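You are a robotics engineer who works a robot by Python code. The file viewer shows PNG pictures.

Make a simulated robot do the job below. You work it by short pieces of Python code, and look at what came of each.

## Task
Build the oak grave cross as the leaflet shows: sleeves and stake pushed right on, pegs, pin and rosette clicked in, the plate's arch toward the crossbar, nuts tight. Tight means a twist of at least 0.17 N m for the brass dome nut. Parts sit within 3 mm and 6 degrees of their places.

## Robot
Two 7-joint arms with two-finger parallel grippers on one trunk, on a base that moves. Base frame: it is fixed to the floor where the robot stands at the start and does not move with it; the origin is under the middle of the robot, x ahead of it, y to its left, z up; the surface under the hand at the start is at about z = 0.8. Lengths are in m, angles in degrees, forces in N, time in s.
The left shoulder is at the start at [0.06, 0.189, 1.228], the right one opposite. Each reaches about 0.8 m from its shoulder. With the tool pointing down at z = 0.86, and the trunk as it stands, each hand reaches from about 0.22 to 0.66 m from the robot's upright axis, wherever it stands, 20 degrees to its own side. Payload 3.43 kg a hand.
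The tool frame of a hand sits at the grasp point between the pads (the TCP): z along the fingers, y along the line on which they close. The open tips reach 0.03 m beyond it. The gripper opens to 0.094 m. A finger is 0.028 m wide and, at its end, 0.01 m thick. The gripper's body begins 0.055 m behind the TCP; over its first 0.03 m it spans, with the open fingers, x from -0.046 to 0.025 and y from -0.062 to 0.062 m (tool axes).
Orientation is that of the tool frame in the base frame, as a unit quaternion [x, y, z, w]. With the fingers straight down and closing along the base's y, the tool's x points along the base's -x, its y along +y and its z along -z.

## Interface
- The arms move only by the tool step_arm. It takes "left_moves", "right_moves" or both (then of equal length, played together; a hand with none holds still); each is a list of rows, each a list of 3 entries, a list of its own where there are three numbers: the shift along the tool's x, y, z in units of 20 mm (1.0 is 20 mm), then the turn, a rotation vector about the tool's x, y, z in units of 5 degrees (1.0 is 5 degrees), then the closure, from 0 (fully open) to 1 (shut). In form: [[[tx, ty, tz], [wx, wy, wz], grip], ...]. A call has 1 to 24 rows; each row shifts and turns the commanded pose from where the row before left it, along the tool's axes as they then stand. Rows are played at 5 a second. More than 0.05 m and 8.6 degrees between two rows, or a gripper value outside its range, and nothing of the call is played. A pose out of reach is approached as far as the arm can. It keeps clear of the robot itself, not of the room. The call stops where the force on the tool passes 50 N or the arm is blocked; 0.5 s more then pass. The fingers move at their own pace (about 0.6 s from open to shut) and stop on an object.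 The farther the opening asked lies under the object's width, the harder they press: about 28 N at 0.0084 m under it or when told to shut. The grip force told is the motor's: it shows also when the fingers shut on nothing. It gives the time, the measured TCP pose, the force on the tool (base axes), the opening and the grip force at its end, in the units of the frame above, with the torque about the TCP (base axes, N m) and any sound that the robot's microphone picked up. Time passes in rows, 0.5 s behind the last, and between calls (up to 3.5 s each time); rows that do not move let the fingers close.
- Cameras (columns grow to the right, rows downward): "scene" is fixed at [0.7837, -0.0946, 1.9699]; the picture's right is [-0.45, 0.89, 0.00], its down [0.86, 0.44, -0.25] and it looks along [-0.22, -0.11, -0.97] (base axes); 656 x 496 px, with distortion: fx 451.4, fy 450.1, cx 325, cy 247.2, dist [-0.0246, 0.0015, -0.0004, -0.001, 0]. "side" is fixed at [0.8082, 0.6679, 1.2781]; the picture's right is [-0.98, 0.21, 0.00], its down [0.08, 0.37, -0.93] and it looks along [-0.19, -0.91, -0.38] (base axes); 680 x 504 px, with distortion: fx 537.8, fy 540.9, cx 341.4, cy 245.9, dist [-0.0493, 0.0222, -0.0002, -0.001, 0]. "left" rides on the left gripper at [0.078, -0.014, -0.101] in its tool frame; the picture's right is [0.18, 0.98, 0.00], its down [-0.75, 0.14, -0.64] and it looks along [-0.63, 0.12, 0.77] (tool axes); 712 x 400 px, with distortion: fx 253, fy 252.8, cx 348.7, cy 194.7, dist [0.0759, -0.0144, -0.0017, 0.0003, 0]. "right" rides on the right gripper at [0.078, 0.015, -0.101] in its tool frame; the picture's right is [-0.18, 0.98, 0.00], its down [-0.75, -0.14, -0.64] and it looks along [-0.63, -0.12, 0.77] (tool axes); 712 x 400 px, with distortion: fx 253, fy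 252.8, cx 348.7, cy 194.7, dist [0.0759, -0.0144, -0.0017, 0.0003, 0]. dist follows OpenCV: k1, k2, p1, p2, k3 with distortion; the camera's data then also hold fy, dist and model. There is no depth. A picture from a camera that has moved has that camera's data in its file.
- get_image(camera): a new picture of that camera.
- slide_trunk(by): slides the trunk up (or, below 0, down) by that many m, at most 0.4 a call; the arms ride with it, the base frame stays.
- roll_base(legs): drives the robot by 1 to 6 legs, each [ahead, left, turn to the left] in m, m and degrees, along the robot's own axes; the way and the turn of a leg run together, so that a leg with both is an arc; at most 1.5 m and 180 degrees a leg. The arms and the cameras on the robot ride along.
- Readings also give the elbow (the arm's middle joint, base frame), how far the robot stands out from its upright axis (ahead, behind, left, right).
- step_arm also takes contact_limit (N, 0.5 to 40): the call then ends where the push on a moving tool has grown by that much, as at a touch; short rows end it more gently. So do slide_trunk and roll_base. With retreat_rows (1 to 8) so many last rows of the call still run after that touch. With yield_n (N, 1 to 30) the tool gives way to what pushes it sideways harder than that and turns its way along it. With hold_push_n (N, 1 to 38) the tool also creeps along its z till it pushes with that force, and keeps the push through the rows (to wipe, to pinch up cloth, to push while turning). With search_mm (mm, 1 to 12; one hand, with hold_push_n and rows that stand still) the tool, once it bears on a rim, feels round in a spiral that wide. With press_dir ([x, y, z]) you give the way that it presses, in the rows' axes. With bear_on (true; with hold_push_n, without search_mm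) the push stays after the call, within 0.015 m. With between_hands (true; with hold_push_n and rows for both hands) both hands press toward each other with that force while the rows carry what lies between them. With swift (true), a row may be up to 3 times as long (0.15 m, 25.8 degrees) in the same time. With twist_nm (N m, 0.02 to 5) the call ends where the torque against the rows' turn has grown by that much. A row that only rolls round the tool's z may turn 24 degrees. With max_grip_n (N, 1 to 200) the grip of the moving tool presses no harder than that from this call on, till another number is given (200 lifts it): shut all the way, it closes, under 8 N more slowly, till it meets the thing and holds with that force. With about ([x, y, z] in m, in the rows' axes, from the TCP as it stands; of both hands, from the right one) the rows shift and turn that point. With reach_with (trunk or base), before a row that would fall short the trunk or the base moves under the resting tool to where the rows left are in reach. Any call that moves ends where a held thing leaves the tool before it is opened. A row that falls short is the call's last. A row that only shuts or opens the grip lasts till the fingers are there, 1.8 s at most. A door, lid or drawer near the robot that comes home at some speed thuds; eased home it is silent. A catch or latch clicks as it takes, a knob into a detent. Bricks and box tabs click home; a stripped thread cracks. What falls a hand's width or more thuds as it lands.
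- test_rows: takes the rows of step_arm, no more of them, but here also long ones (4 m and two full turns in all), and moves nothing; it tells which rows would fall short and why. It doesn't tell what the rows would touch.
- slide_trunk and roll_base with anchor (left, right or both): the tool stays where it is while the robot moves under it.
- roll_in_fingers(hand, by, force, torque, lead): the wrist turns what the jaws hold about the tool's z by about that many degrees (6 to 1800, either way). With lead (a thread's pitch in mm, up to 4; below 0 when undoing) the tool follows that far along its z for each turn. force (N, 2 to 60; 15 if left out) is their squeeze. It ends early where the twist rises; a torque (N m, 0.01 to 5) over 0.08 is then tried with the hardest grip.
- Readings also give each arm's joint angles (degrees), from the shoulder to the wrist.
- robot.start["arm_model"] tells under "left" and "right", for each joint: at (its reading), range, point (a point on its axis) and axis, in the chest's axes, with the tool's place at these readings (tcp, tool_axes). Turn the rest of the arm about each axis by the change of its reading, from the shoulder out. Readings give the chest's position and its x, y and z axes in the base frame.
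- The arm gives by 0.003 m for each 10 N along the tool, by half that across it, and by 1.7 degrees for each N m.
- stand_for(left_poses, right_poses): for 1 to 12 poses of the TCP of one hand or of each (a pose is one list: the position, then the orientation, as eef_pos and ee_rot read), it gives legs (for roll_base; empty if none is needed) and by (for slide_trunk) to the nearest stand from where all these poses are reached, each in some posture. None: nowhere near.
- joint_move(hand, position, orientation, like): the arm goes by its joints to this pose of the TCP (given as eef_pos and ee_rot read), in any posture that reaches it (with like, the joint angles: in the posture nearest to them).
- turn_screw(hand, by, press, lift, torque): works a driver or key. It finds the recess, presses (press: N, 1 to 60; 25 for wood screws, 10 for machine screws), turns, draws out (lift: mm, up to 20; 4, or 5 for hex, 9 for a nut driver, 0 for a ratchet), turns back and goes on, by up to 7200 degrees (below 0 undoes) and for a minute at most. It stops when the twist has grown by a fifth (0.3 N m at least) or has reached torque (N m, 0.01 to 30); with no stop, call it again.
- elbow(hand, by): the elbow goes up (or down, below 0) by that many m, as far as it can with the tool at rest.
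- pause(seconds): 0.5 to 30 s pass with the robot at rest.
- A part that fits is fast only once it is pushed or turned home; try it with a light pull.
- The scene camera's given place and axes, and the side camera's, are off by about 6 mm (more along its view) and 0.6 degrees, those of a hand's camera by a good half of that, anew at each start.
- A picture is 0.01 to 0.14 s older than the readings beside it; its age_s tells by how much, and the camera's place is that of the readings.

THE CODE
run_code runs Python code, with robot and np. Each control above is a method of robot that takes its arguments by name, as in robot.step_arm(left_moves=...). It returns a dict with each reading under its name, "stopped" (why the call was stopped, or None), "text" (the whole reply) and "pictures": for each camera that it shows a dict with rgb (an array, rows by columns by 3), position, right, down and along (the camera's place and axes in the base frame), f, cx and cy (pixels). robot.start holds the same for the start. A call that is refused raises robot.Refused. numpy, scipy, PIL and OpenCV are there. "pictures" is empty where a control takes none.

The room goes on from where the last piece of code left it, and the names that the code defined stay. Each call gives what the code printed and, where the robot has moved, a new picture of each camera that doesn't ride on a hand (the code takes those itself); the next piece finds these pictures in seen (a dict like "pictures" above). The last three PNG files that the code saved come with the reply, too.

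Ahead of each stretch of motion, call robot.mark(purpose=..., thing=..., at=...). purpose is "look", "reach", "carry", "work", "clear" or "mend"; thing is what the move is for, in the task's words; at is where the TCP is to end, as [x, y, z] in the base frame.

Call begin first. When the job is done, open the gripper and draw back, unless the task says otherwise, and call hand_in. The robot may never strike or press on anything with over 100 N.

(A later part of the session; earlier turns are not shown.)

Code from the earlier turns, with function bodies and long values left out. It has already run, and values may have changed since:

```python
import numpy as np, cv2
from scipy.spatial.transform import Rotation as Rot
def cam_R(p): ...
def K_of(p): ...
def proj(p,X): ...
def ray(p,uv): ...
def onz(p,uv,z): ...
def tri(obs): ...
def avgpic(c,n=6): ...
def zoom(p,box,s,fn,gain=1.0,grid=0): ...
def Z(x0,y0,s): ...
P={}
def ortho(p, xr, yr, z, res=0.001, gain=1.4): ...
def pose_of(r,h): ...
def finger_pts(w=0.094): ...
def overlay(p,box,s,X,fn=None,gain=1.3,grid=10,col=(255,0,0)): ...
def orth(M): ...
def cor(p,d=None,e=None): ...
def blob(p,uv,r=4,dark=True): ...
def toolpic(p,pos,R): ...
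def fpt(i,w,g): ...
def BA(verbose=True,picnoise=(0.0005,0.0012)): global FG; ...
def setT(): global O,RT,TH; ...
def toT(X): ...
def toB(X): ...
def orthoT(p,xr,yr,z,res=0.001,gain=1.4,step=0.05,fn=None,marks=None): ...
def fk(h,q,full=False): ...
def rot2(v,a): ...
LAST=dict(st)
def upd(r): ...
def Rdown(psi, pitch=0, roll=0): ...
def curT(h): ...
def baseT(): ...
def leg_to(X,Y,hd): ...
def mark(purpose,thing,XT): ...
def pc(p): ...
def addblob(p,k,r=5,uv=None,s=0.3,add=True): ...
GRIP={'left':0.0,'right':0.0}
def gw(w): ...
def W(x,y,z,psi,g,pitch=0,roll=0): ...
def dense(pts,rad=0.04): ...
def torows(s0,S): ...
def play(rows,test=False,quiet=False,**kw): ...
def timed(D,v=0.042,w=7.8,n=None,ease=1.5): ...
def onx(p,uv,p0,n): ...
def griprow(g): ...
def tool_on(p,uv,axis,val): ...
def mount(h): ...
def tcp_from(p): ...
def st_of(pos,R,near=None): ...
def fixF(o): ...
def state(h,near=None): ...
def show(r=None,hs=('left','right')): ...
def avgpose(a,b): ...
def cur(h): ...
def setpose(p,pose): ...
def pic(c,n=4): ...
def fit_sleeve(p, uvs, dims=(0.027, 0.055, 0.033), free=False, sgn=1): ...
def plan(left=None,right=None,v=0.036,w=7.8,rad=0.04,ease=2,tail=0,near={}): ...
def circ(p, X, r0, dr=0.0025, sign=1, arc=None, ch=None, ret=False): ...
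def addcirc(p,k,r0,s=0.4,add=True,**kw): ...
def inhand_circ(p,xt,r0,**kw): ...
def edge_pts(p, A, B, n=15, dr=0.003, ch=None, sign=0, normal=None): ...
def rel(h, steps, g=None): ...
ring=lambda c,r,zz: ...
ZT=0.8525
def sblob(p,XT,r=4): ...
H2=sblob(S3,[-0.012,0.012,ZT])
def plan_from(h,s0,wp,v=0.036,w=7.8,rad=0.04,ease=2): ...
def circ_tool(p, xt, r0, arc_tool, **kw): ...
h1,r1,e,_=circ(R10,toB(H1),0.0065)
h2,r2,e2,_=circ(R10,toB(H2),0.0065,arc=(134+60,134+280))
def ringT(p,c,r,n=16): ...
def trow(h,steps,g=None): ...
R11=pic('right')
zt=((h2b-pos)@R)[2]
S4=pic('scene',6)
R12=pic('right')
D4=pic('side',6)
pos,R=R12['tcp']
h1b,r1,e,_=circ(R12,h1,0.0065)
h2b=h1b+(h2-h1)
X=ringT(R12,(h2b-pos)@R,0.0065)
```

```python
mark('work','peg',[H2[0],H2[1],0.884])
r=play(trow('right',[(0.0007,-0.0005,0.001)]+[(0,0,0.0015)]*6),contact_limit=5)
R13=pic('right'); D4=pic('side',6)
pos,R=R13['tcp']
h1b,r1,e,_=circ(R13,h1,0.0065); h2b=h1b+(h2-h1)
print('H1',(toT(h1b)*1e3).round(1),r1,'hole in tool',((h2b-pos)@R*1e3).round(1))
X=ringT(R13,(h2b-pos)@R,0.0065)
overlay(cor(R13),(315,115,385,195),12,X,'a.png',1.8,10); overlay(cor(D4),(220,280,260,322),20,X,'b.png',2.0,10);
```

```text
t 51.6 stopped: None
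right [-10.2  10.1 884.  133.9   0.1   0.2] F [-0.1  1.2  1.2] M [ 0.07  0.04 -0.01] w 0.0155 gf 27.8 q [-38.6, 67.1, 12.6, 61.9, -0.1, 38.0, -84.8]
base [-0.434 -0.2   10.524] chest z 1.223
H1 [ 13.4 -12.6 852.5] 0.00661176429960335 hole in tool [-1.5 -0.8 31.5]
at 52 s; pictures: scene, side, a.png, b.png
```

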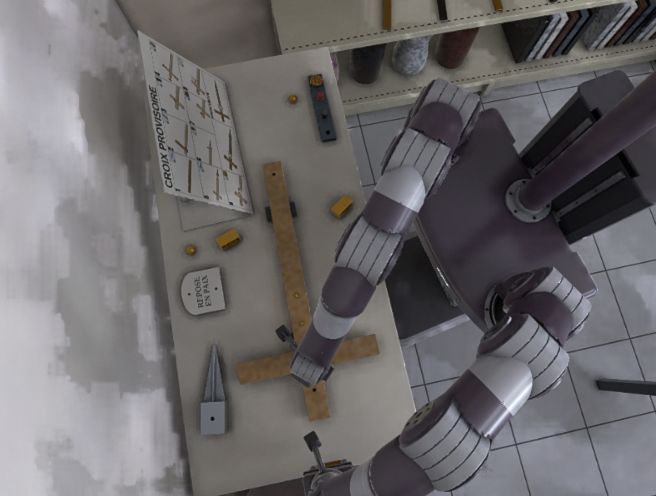

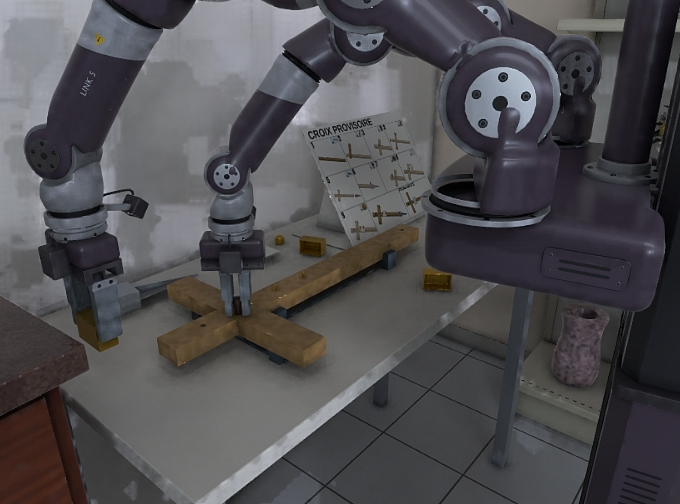

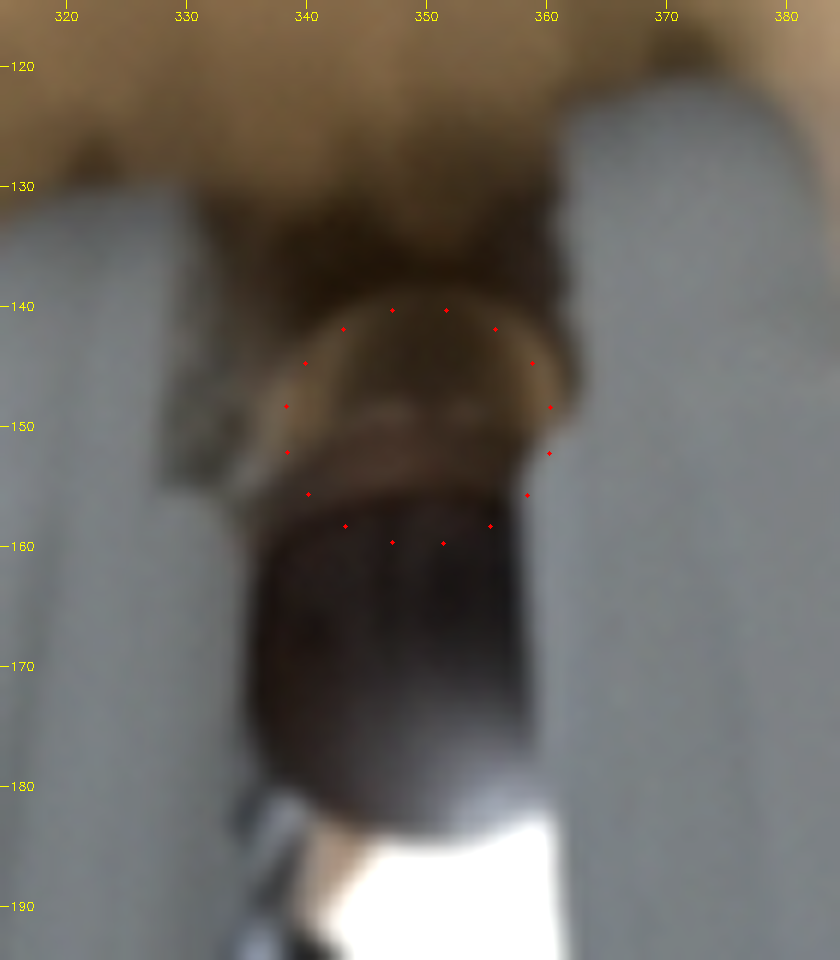

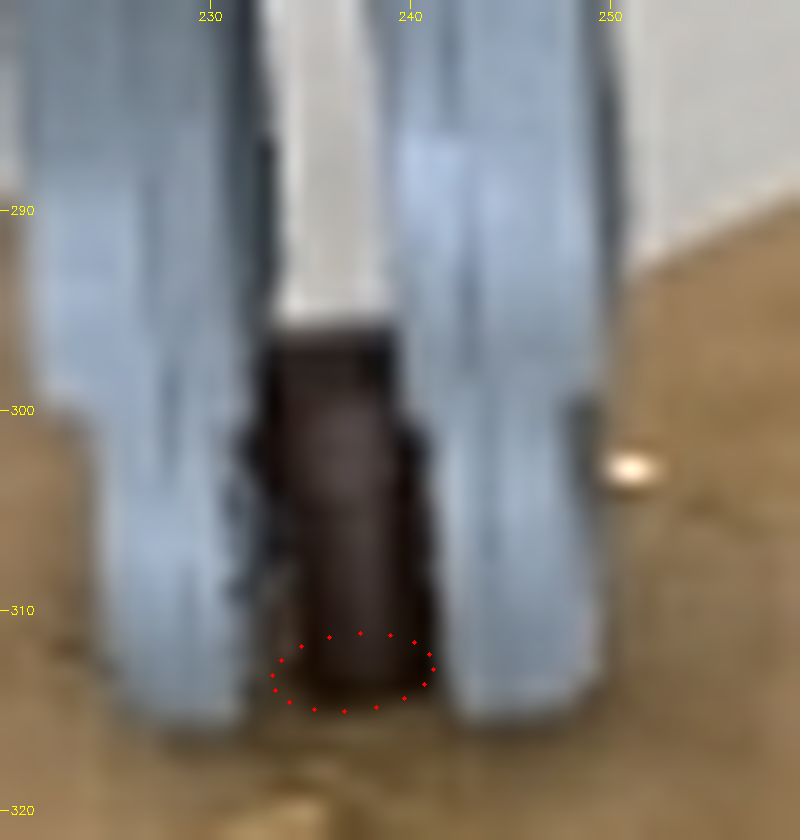

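```python
g=gw(0.026)
r=play({'right_moves':[griprow(g)]})
R14=pic('right',2); D4=pic('side',4)
zoom(R14,(300,100,400,200),8,'a.png',1.8,10); zoom(D4,(215,280,265,325),18,'b.png',2.0,10);
```

```text
t 52.1 stopped: None
right [-10.4   9.6 882.  133.9   0.    0.1] F [-0.2 -0.4 -0.7] M [-0.01  0.02 -0.01] w 0.0257 gf 0.0 q [-38.5, 67.2, 12.6, 61.8, -0.1, 38.2, -84.8]
base [-0.434 -0.2   10.524] chest z 1.223
at 52 s; pictures: scene, side, a.png, b.png
```

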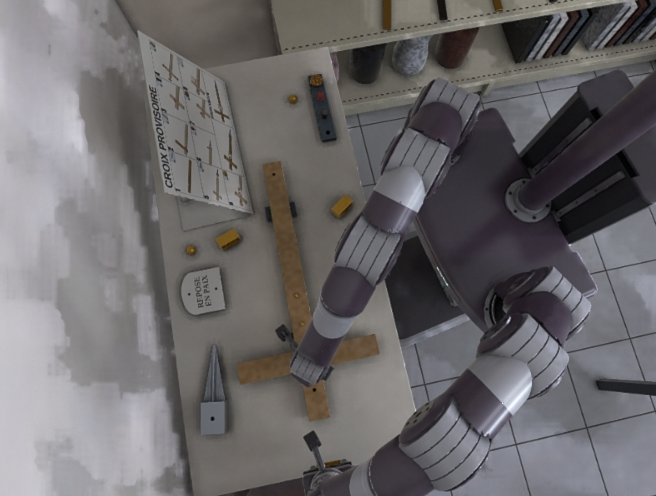

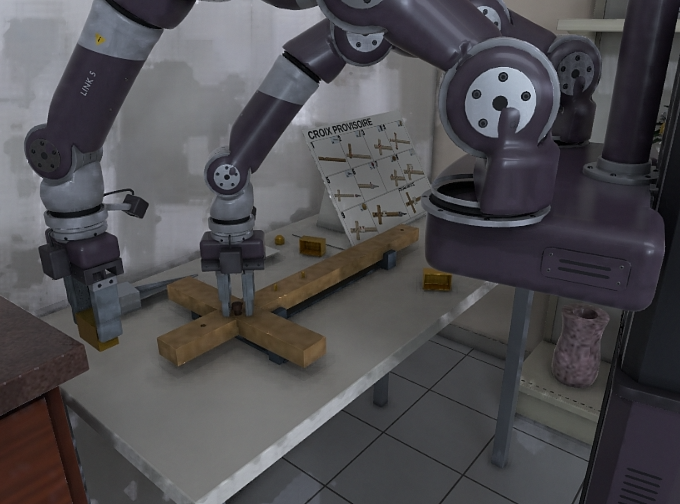

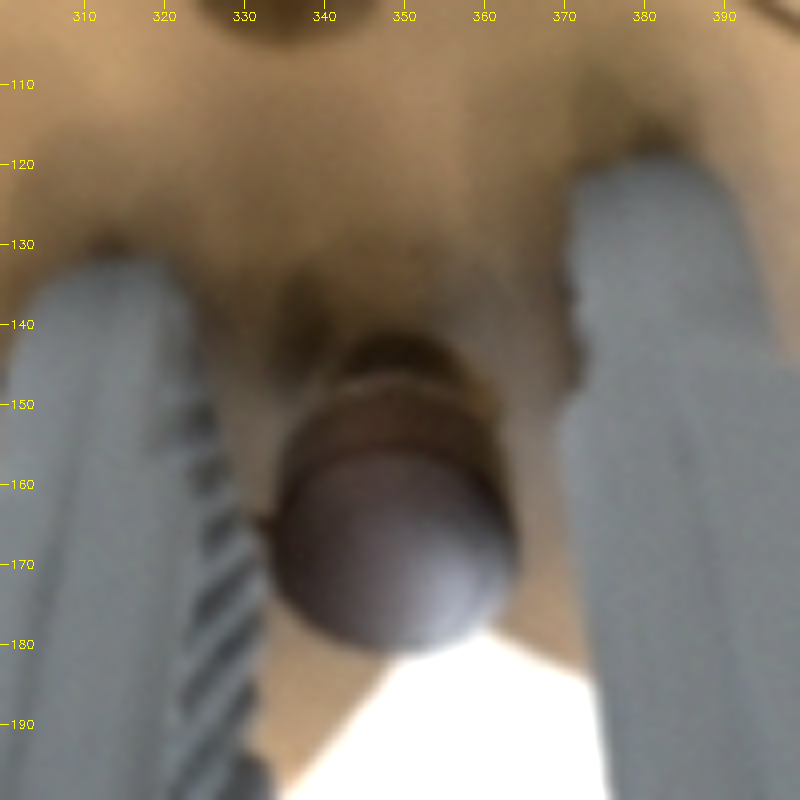

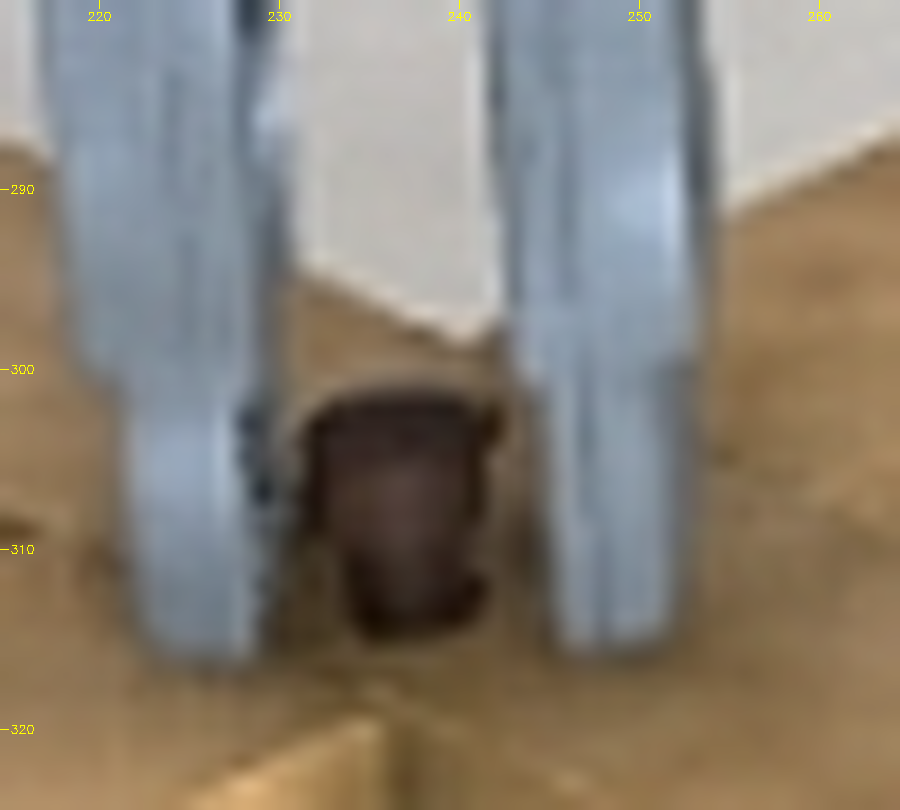

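```python
mark('work','peg',[H2[0],H2[1],0.891])
r=play({'right_moves':trow('right',[(-0.001,0,-0.010),(-0.001,0,-0.013)])['right_moves']+[griprow(1)]})
r=play(trow('right',[(0,0,0.002)]*11),contact_limit=22)
R14=pic('right',2); D4=pic('side',4)
zoom(R14,(280,60,420,200),6,'a.png',1.8,10); zoom(D4,(215,280,265,325),18,'b.png',2.0,10);
```

```text
t 53.4 stopped: None
right [-12.9  11.  906.  133.9   0.1   0.1] F [-0.7  0.8 -0.4] M [-0.01  0.03  0.01] w 0.0001 gf 22.5 q [-38.8, 63.6, 12.7, 64.1, -0.2, 39.3, -84.4]
base [-0.434 -0.2   10.524] chest z 1.223
t 55.9 stopped: None
   ['heard: snap']
right [-11.7  12.1 893.2 133.9   0.1   0.3] F [-1.3 -2.1 20.4] M [-0.11  0.06 -0.02] w 0.0001 gf 21.6 q [-38.9, 66.4, 12.4, 61.8, -0.2, 39.1, -84.3]
base [-0.434 -0.2   10.524] chest z 1.2236
at 56 s; pictures: scene, side, a.png, b.png
```

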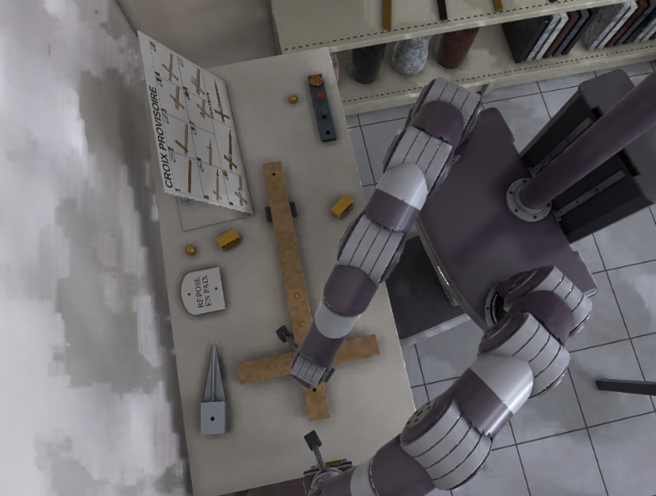

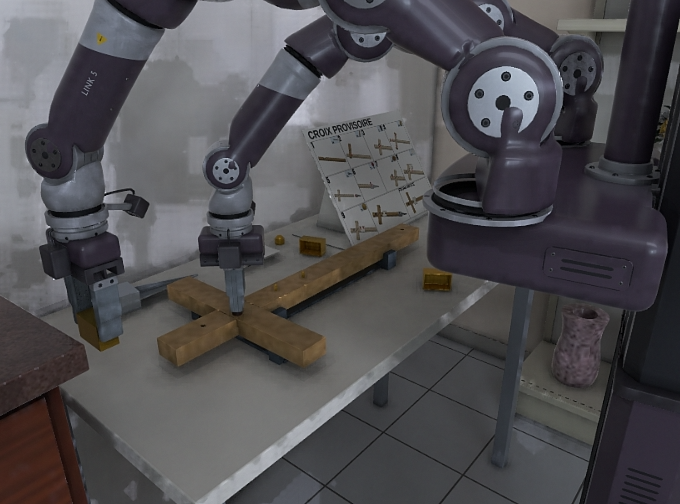

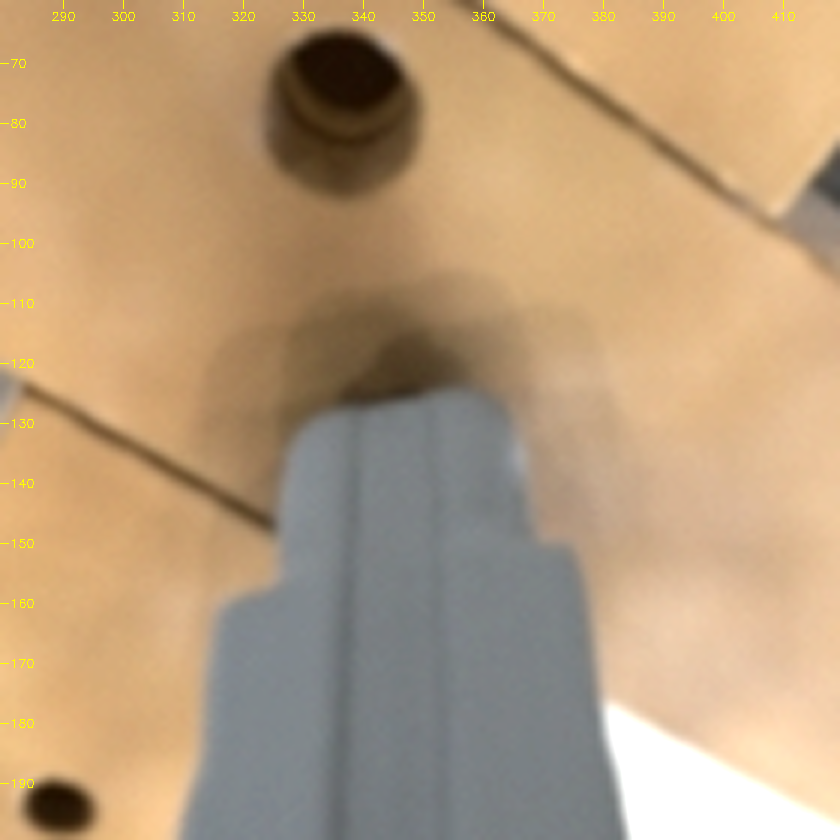

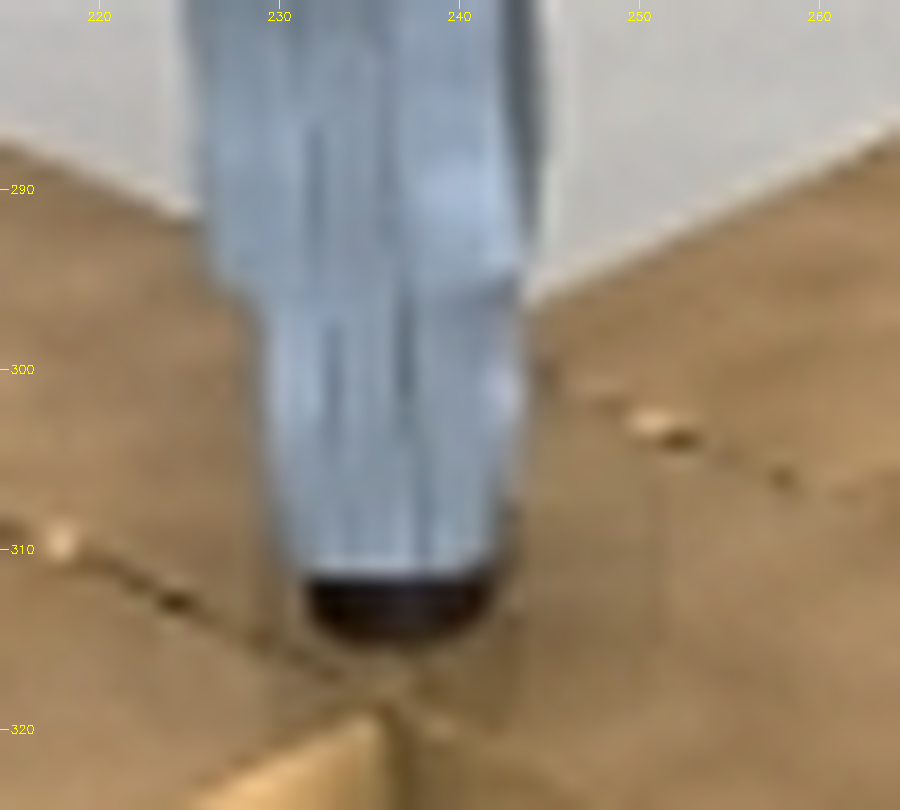

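```python
CMD={'right':(toB([-0.0123,0.012,0.884]),Rdown(133.9,0.1,0.1)),'left':cur('left')}
def integ(pose,rows):
    p,R=pose
    for t,w,g in rows:
        p=p+R@(np.array(t)*0.02); R=R@Rot.from_rotvec(np.radians(np.array(w)*5.0)).as_matrix()
    return p,R
def cstate(h,near=None): return np.r_[st_of(*CMD[h],near),GRIP[h]]
def resync(h,k=1.0):
    p,R=cur(h); CMD[h]=(CMD[h][0]*(1-k)+p*k,orth(CMD[h][1]*(1-k)+R*k))
def play(rows,test=False,quiet=False,**kw):
    n=len(next(iter(rows.values())))
    if test:
        r=robot.test_rows(**{k:v[:24] for k,v in rows.items()}); print(n,'rows:',r['text']); return r
    k=int(np.ceil(n/24)); m=int(np.ceil(n/k))
    for i in range(0,n,m):
        r=upd(robot.step_arm(**{kk:v[i:i+m] for kk,v in rows.items()},**kw))
        for kk,v in rows.items():
            h=kk[:-6]; GRIP[h]=v[i:i+m][-1][2]; CMD[h]=integ(CMD[h],v[i:i+m])
        if r['stopped']: break
    for kk in rows:
        h=kk[:-6]
        if r['stopped'] or 'hold_push_n' in kw or 'yield_n' in kw: resync(h)
        else:
            if not quiet: print(h,'meas-cmd',((cur(h)[0]-CMD[h][0])@RT*1e3).round(1))
            if np.linalg.norm(LAST[h+'_wrist_force'])<2.5: resync(h,0.2)
    if not quiet: show(r,[k[:-6] for k in rows])
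    return r
def plan(left=None,right=None,v=0.04,w=7.8,rad=0.04,ease=1.5,near={},pre=None,post=None):
    # pre/post: lists of table-frame shifts played slowly before / after the flowing path (post ends at the last waypoint)
    Ds={}
    for h,wp in(('left',left),('right',right)):
        if wp is not None:
            s0=cstate(h,near.get(h,wp[0][3])); wp=[np.array(p,float) for p in wp]; A=[];B=[]; s=s0.copy()
            for d in (pre or {}).get(h,[]): s=s.copy(); s[:3]+=d; s[6]=wp[0][6]; A.append(s)
            e=wp[-1].copy()
            for d in (post or {}).get(h,[])[::-1]: B.insert(0,e.copy()); e[:3]-=d
            pts=[s]+wp[:-1]+[e]; gs=[p[6] for p in pts]
            Ds[h]=(s0,dense([np.r_[p[:6],i] for i,p in enumerate(pts)],rad[h] if isinstance(rad,dict) else rad),gs,A,B)
    N=max(timed(D,v,w,0,ease)+len(A)+len(B) for s0,D,gs,A,B in Ds.values()); out={}
    for h,(s0,D,gs,A,B) in Ds.items():
        S=timed(D,v,w,N-len(A)-len(B),ease); S[:,6]=[gs[int(np.clip(np.ceil(i-1e-6),1,len(gs)-1))] for i in S[:,6]]
        out[h+'_moves']=torows(s0,A+list(S)+B)
    return out
dn=lambda *a:[np.array([0,0,-x*1e-3]) for x in a]
up=lambda *a:[np.array([0,0,x*1e-3]) for x in a]
mark('reach','peg',[-0.1714,-0.645,0.8605])
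g=gw(0.04)
rows=plan(right=[W(-0.0123,0.012,0.935,134,1),W(-0.075,-0.30,0.95,112,g),W(-0.165,-0.63,0.935,90,g),W(-0.1714,-0.645,0.878,90,g)],v=0.046,rad=[0.03,0.15,0.04],post={'right':dn(6,3)})
play(rows,test=True)
r=play(rows)
R15=pic('right')
pos,R=R15['tcp']
c,rad,e,uv=circ(R15,toB([-0.1714,-0.645,0.840]),0.0085,sign=-1,ch=[1,0,-1],arc=(-10,190),dr=0.003); print((toT(c)*1e3).round(1),rad,e,'tool',((c-pos)@R*1e3).round(1))
overlay(cor(R15),(260,0,440,200),5,ringT(R15,(c-pos)@R,rad),'a.png',1.5,20);
```

```text
20 rows: every row is in reach
right meas-cmd [ 1.  -0.2 -0.9]
t 60.9 stopped: None
right [-170.4 -645.2  877.1   90.2   -0.     0.3] F [-0.7  0.4  0.3] M [ 0.   -0.03  0.  ] w 0.0402 gf 0.0 q [68.5, 55.0, 7.4, 117.9, -27.2, -0.7, -121.1]
base [-0.434 -0.2   10.524] chest z 1.219
[-170.8 -645.8  840. ] 0.008539820409995008 0.00012054072948223214 tool [ 0.6  0.6 37.1]
at 61 s; pictures: scene, side, a.png
```

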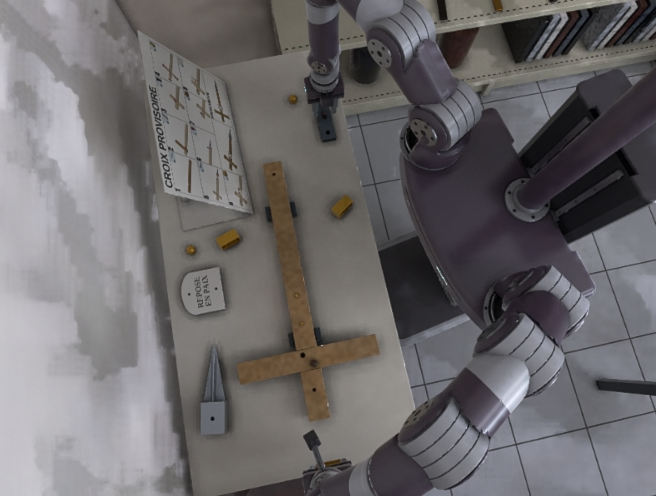

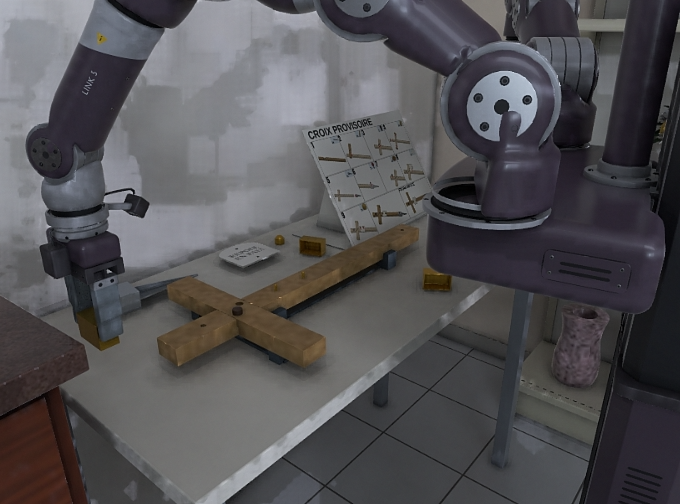

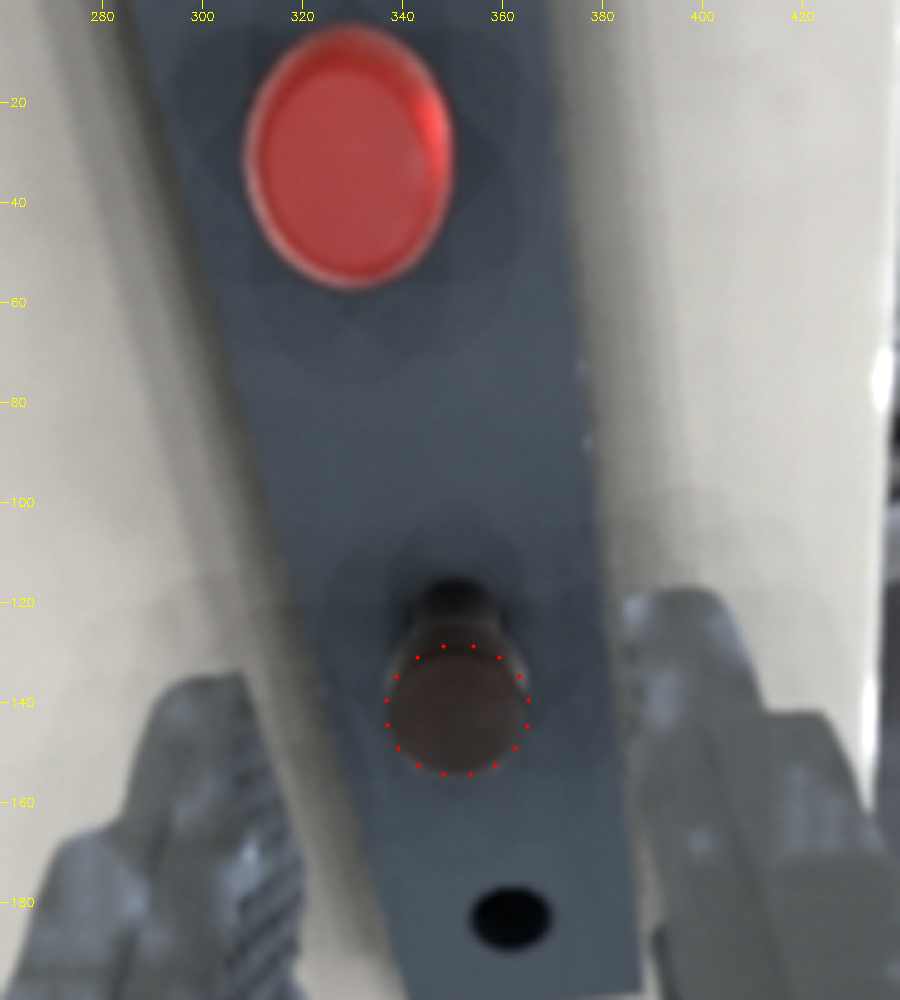

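```python
PINTOP=circ(R15,toB([-0.171,-0.697,0.8425]),0.0095,sign=-1,ch=[1,-1,0],dr=0.003); print('pin',toT(PINTOP[0])*1e3,PINTOP[1])
S5=pic('scene',6); H1=sblob(S5,[0.0125,-0.012,ZT]); print(H1*1e3,sblob(S5,toT(P['roshole']))*1e3,sblob(S5,toT(P['pinhole']))*1e3)
r=play({'right_moves':trow('right',[(0.0003,0.0003,0.005),(0,0,0.007),(0,0,0.0045),(0,0,0)])['right_moves']+[griprow(1)]})
s=cstate('right',90)
mark('carry','peg',[H1[0],H1[1],0.9115])
rows=plan(right=[W(s[0],s[1],0.935,90,1),W(-0.07,-0.32,0.955,112,1),W(H1[0]-0.002,H1[1]-0.008,0.955,134,1),W(H1[0],H1[1],0.912,134,1)],v=0.046,rad=[0.03,0.15,0.025],pre={'right':up(4,8,12)},post={'right':dn(6,4,3,2)})
play(rows,test=True)
if LAST['right_grip_width']>0.014: r=play(rows)
R16=pic('right'); D4=pic('side',4)
pos,R=R16['tcp']
hh,rr,e,_=circ(R16,toB(H1),0.0065,arc=(134+85,134+275)); print('hole',(toT(hh)*1e3).round(1),rr,'tool',((hh-pos)@R*1e3).round(1))
print('tip',circ_tool(R16,[0,0,0.054],0.0055,(100,260),dr=0.002,sign=-1))
X=ringT(R16,(hh-pos)@R,rr)
overlay(cor(R16),(315,100,385,180),12,X,'a.png',1.8,10); overlay(cor(D4),(220,270,260,322),18,X,'b.png',2.0,10);
```

```text
pin [-171.40686436 -700.66327333  842.5       ] 0.00896656092986692
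[ 12.63347881 -12.31520083 852.5       ] [  1.38660713  71.14360184 852.46282437] [  -2.22514588 -484.6010714   852.51803267]
right meas-cmd [1.  0.4 0.2]
t 62.5 stopped: None
right [-170.5 -644.9  861.5   90.2   -0.     0.1] F [-0.3 -0.2 -0.4] M [0.02 0.03 0.03] w 0.0156 gf 28.4 q [68.4, 52.8, 17.1, 110.4, -25.9, -0.5, -122.1]
base [-0.434 -0.2   10.524] chest z 1.219
25 rows: every row is in reach
right meas-cmd [0.8 0.2 0.5]
t 69.1 stopped: None
right [ 13.5 -12.1 912.5 134.1   0.    0.1] F [0.6 1.1 0.7] M [-0.03 -0.01  0.  ] w 0.0156 gf 28.1 q [-34.8, 75.7, -13.3, 79.8, -0.1, 37.5, -88.7]
base [-0.434 -0.2   10.524] chest z 1.2268
hole [ 12.2 -11.4 852.5] 0.0070493994486293165 tool [-1.5  0.5 60. ]
tip (array([0.00055869, 0.00067279, 0.05399843]), np.float64(0.005254046742744691), np.float64(9.145907333349239e-05))
at 69 s; pictures: scene, side, a.png, b.png
```

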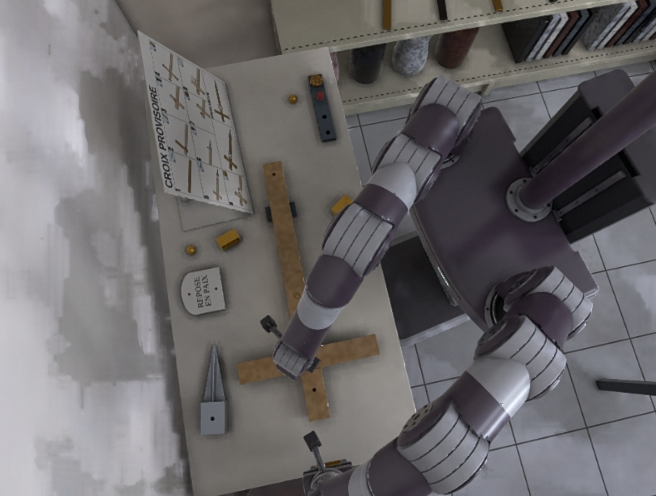

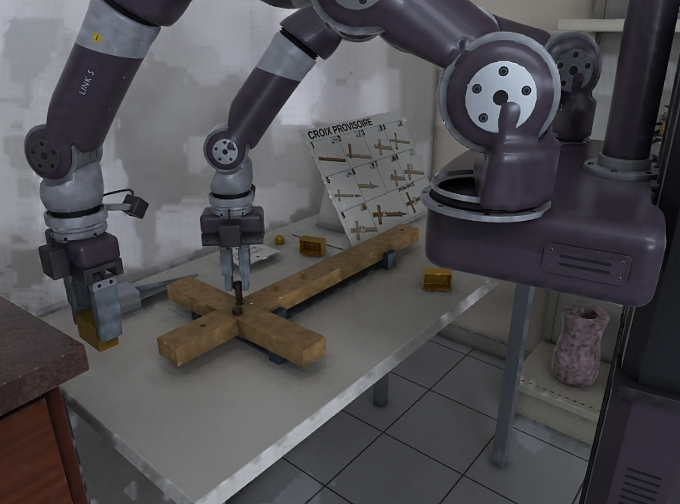

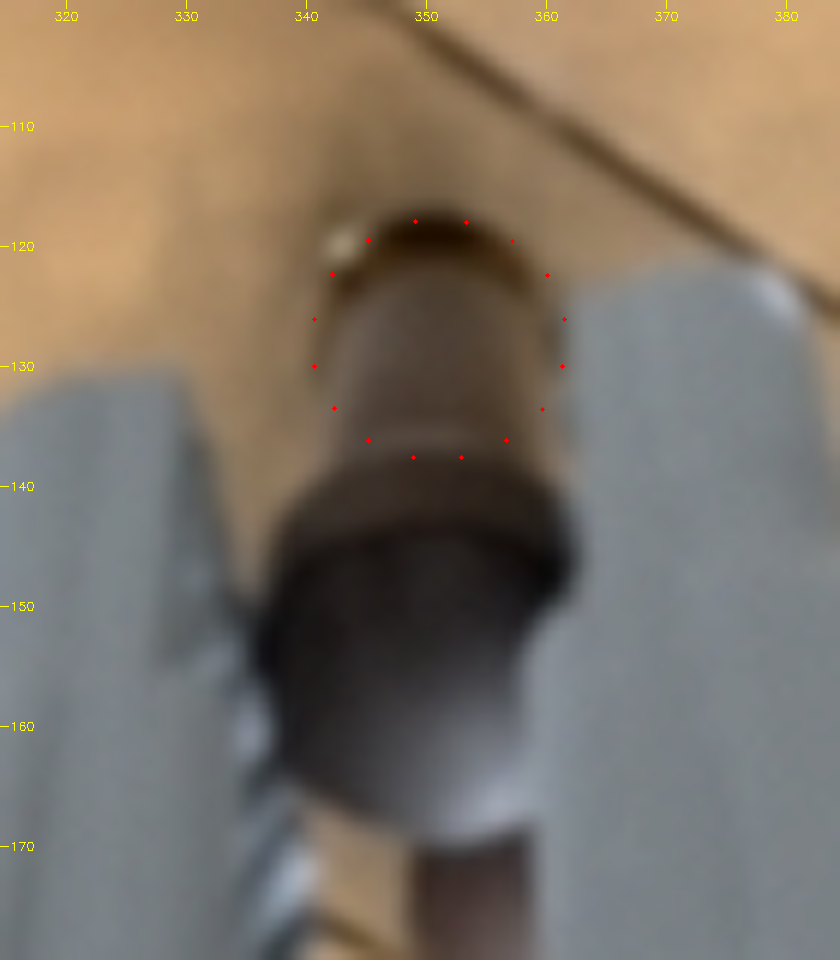

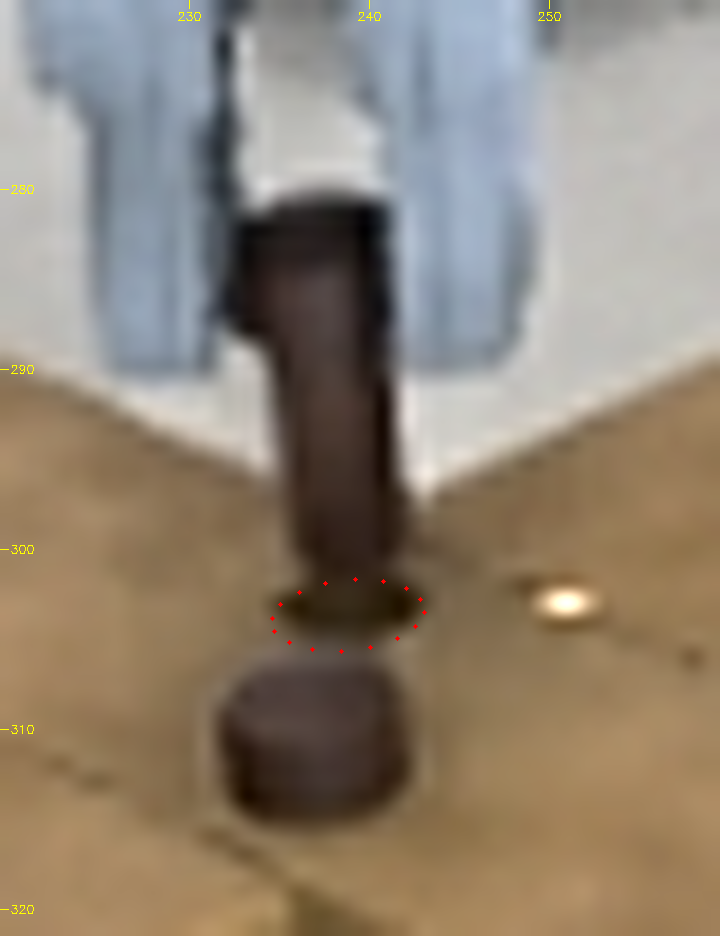

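```python
mark('work','peg',[H1[0],H1[1],0.883])
r=play(trow('right',[(-0.001,0,0.002)]+[(0,0,0.003)]*8),contact_limit=7)
if not r['stopped']:
    r=play(trow('right',[(0,0,0.002)]*6),contact_limit=22)
R17=pic('right'); D4=pic('side',4)
zoom(R17,(300,100,400,200),8,'a.png',1.8,10); zoom(D4,(215,275,265,325),18,'b.png',2.0,10);
```

```text
t 71.8 stopped: stopped in row 9 (right hand): the force on the tool changed by as much as was asked; the commanded pose now lies on the row's line, as far along as the tool got
   ["stopped in row 9 (right hand): the force on the tool changed by as much as was asked; the commanded pose now lies on the row's line, as far along as the tool got"]
right [ 13.1 -11.3 888.3 134.    0.1   0.1] F [ 1.2 -0.7  0.1] M [-0.03 -0.07  0.02] w 0.0156 gf 28.2 q [-35.0, 78.7, -12.4, 77.1, -0.3, 36.3, -88.3]
base [-0.434 -0.2   10.524] chest z 1.2267
at 72 s; pictures: scene, side, a.png, b.png
```

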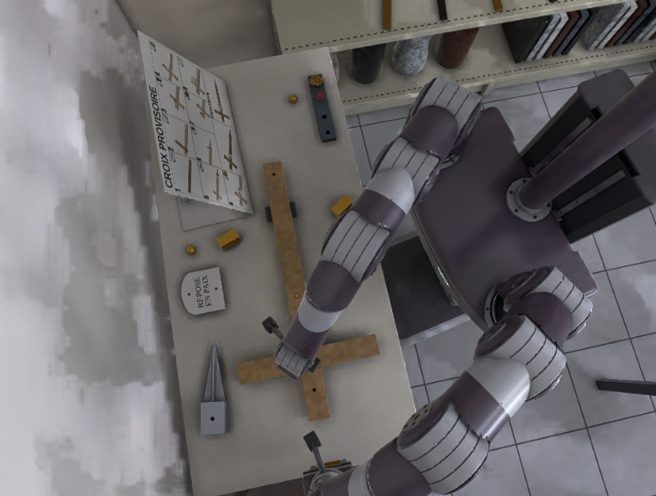

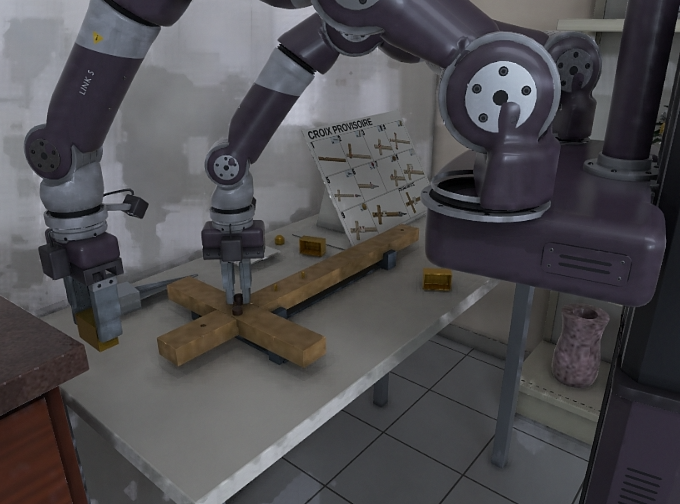

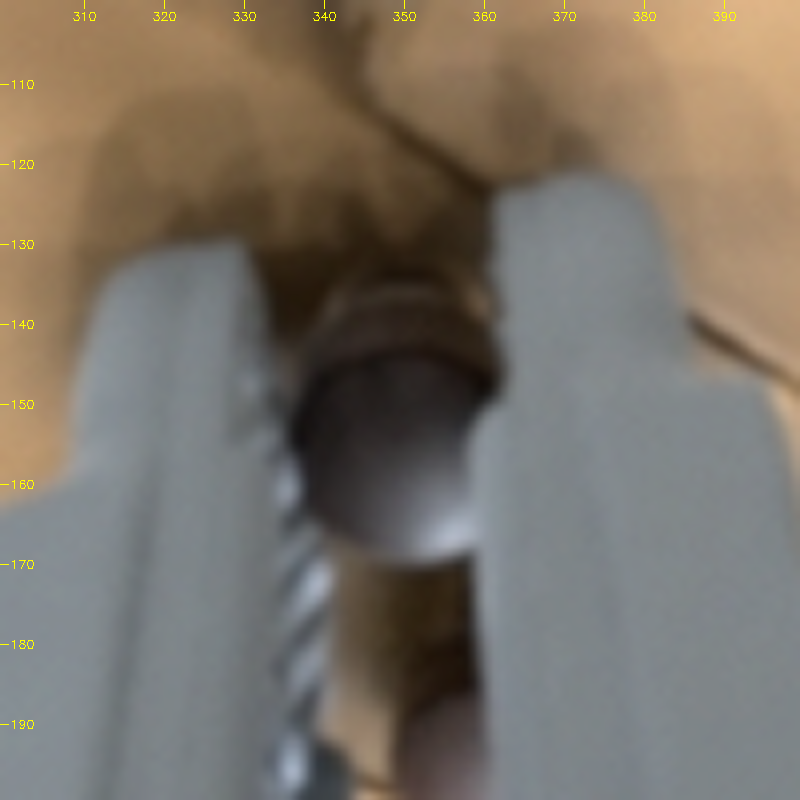

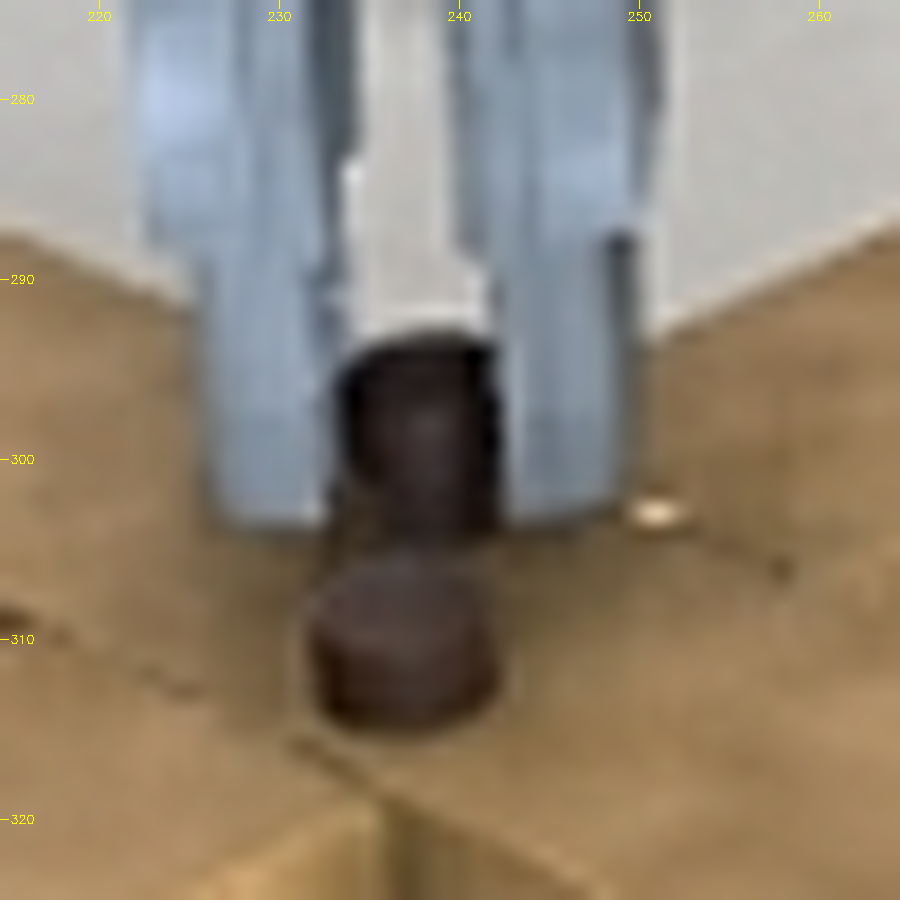

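```python
r=play(trow('right',[(0,0,0.002)]*7),contact_limit=22)
R17=pic('right'); D4=pic('side',4)
zoom(R17,(300,100,400,200),8,'a.png',1.8,10); zoom(D4,(215,275,265,325),18,'b.png',2.0,10);
```

```text
right meas-cmd [-2.2  0.5  8.2]
t 73.4 stopped: None
right [ 10.9 -10.8 882.5 134.1   0.1   0.1] F [-0.9 -2.4 18.4] M [-0.21  0.12 -0.02] w 0.0157 gf 28.1 q [-35.1, 80.1, -12.3, 75.5, -0.2, 36.5, -88.3]
base [-0.434 -0.2   10.524] chest z 1.2284
at 73 s; pictures: scene, side, a.png, b.png
```

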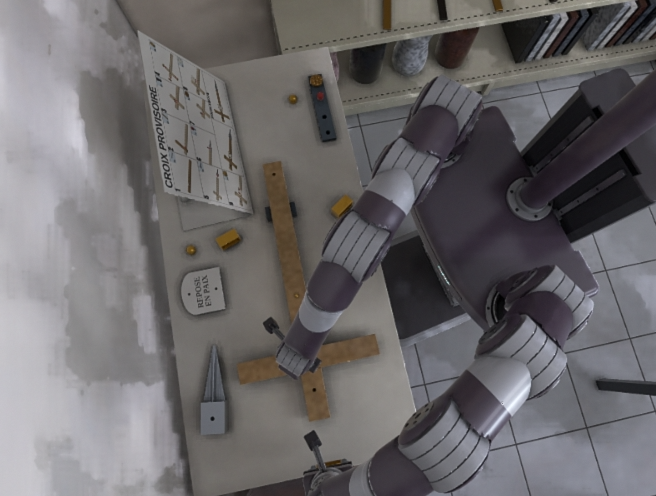

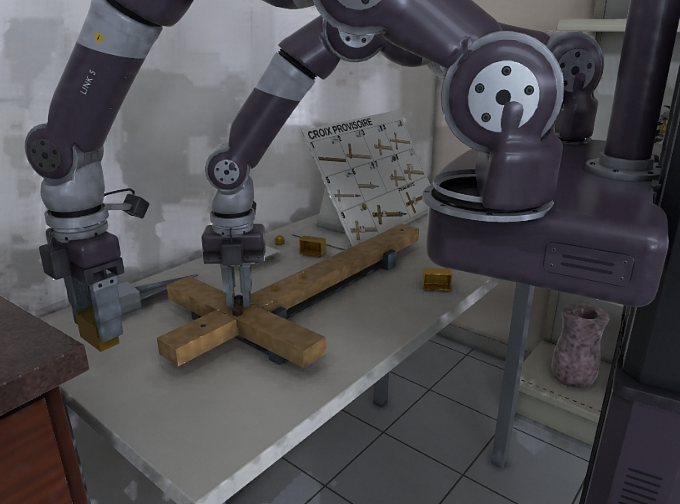

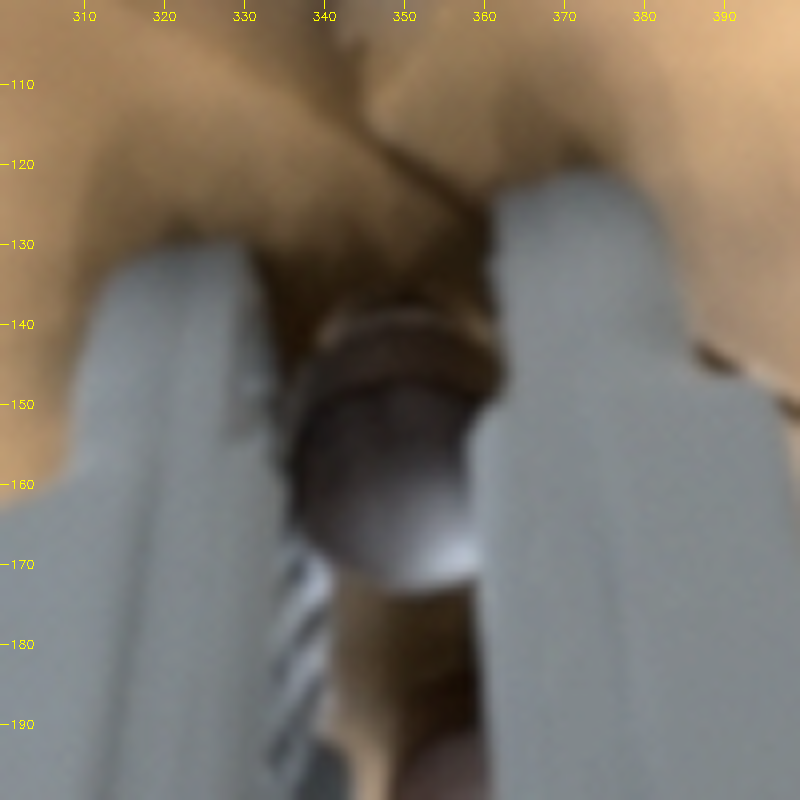

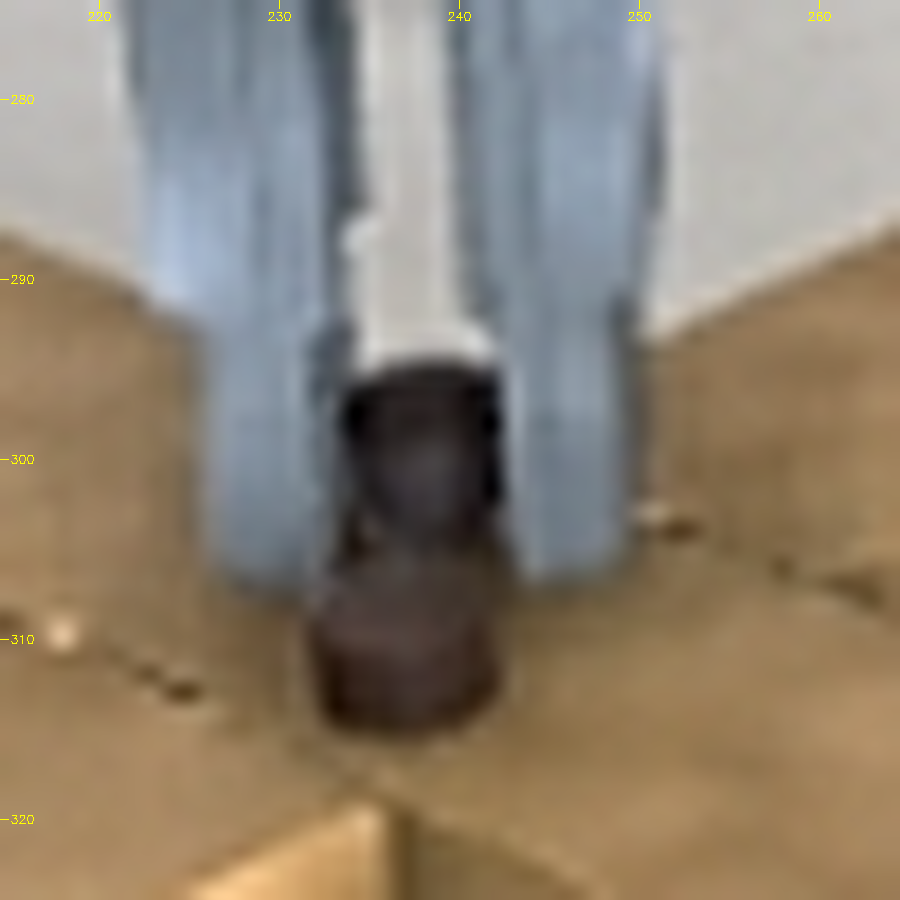

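```python
g=gw(0.025)
r=play({'right_moves':trow('right',[(0,0,-0.008),(0,0,-0.008),(0,0,-0.010)],g)['right_moves']+[griprow(1)]})
r=play(trow('right',[(0,0,0.002)]*9),contact_limit=24)
D4=pic('side',4); zoom(D4,(215,275,265,325),18,'b.png',2.0,10);
```

```text
right meas-cmd [0.  0.7 0.3]
t 74.9 stopped: None
right [ 13.1 -10.6 900.7 134.    0.2  -0.1] F [-0.1 -0.6  0.1] M [0.   0.02 0.  ] w 0.0002 gf 21.5 q [-35.2, 76.9, -12.2, 77.8, -0.3, 37.4, -88.1]
base [-0.434 -0.2   10.524] chest z 1.2271
right meas-cmd [-0.3  0.6 10.3]
t 76.9 stopped: None
   ['heard: snap']
right [ 12.8 -10.5 892.7 134.    0.3   0.3] F [-0.8 -5.1 22.7] M [-0.21  0.    0.01] w 0.0002 gf 22.1 q [-35.0, 78.5, -11.9, 76.0, -0.5, 37.2, -88.1]
base [-0.434 -0.2   10.524] chest z 1.229
at 77 s; pictures: scene, side, b.png
```

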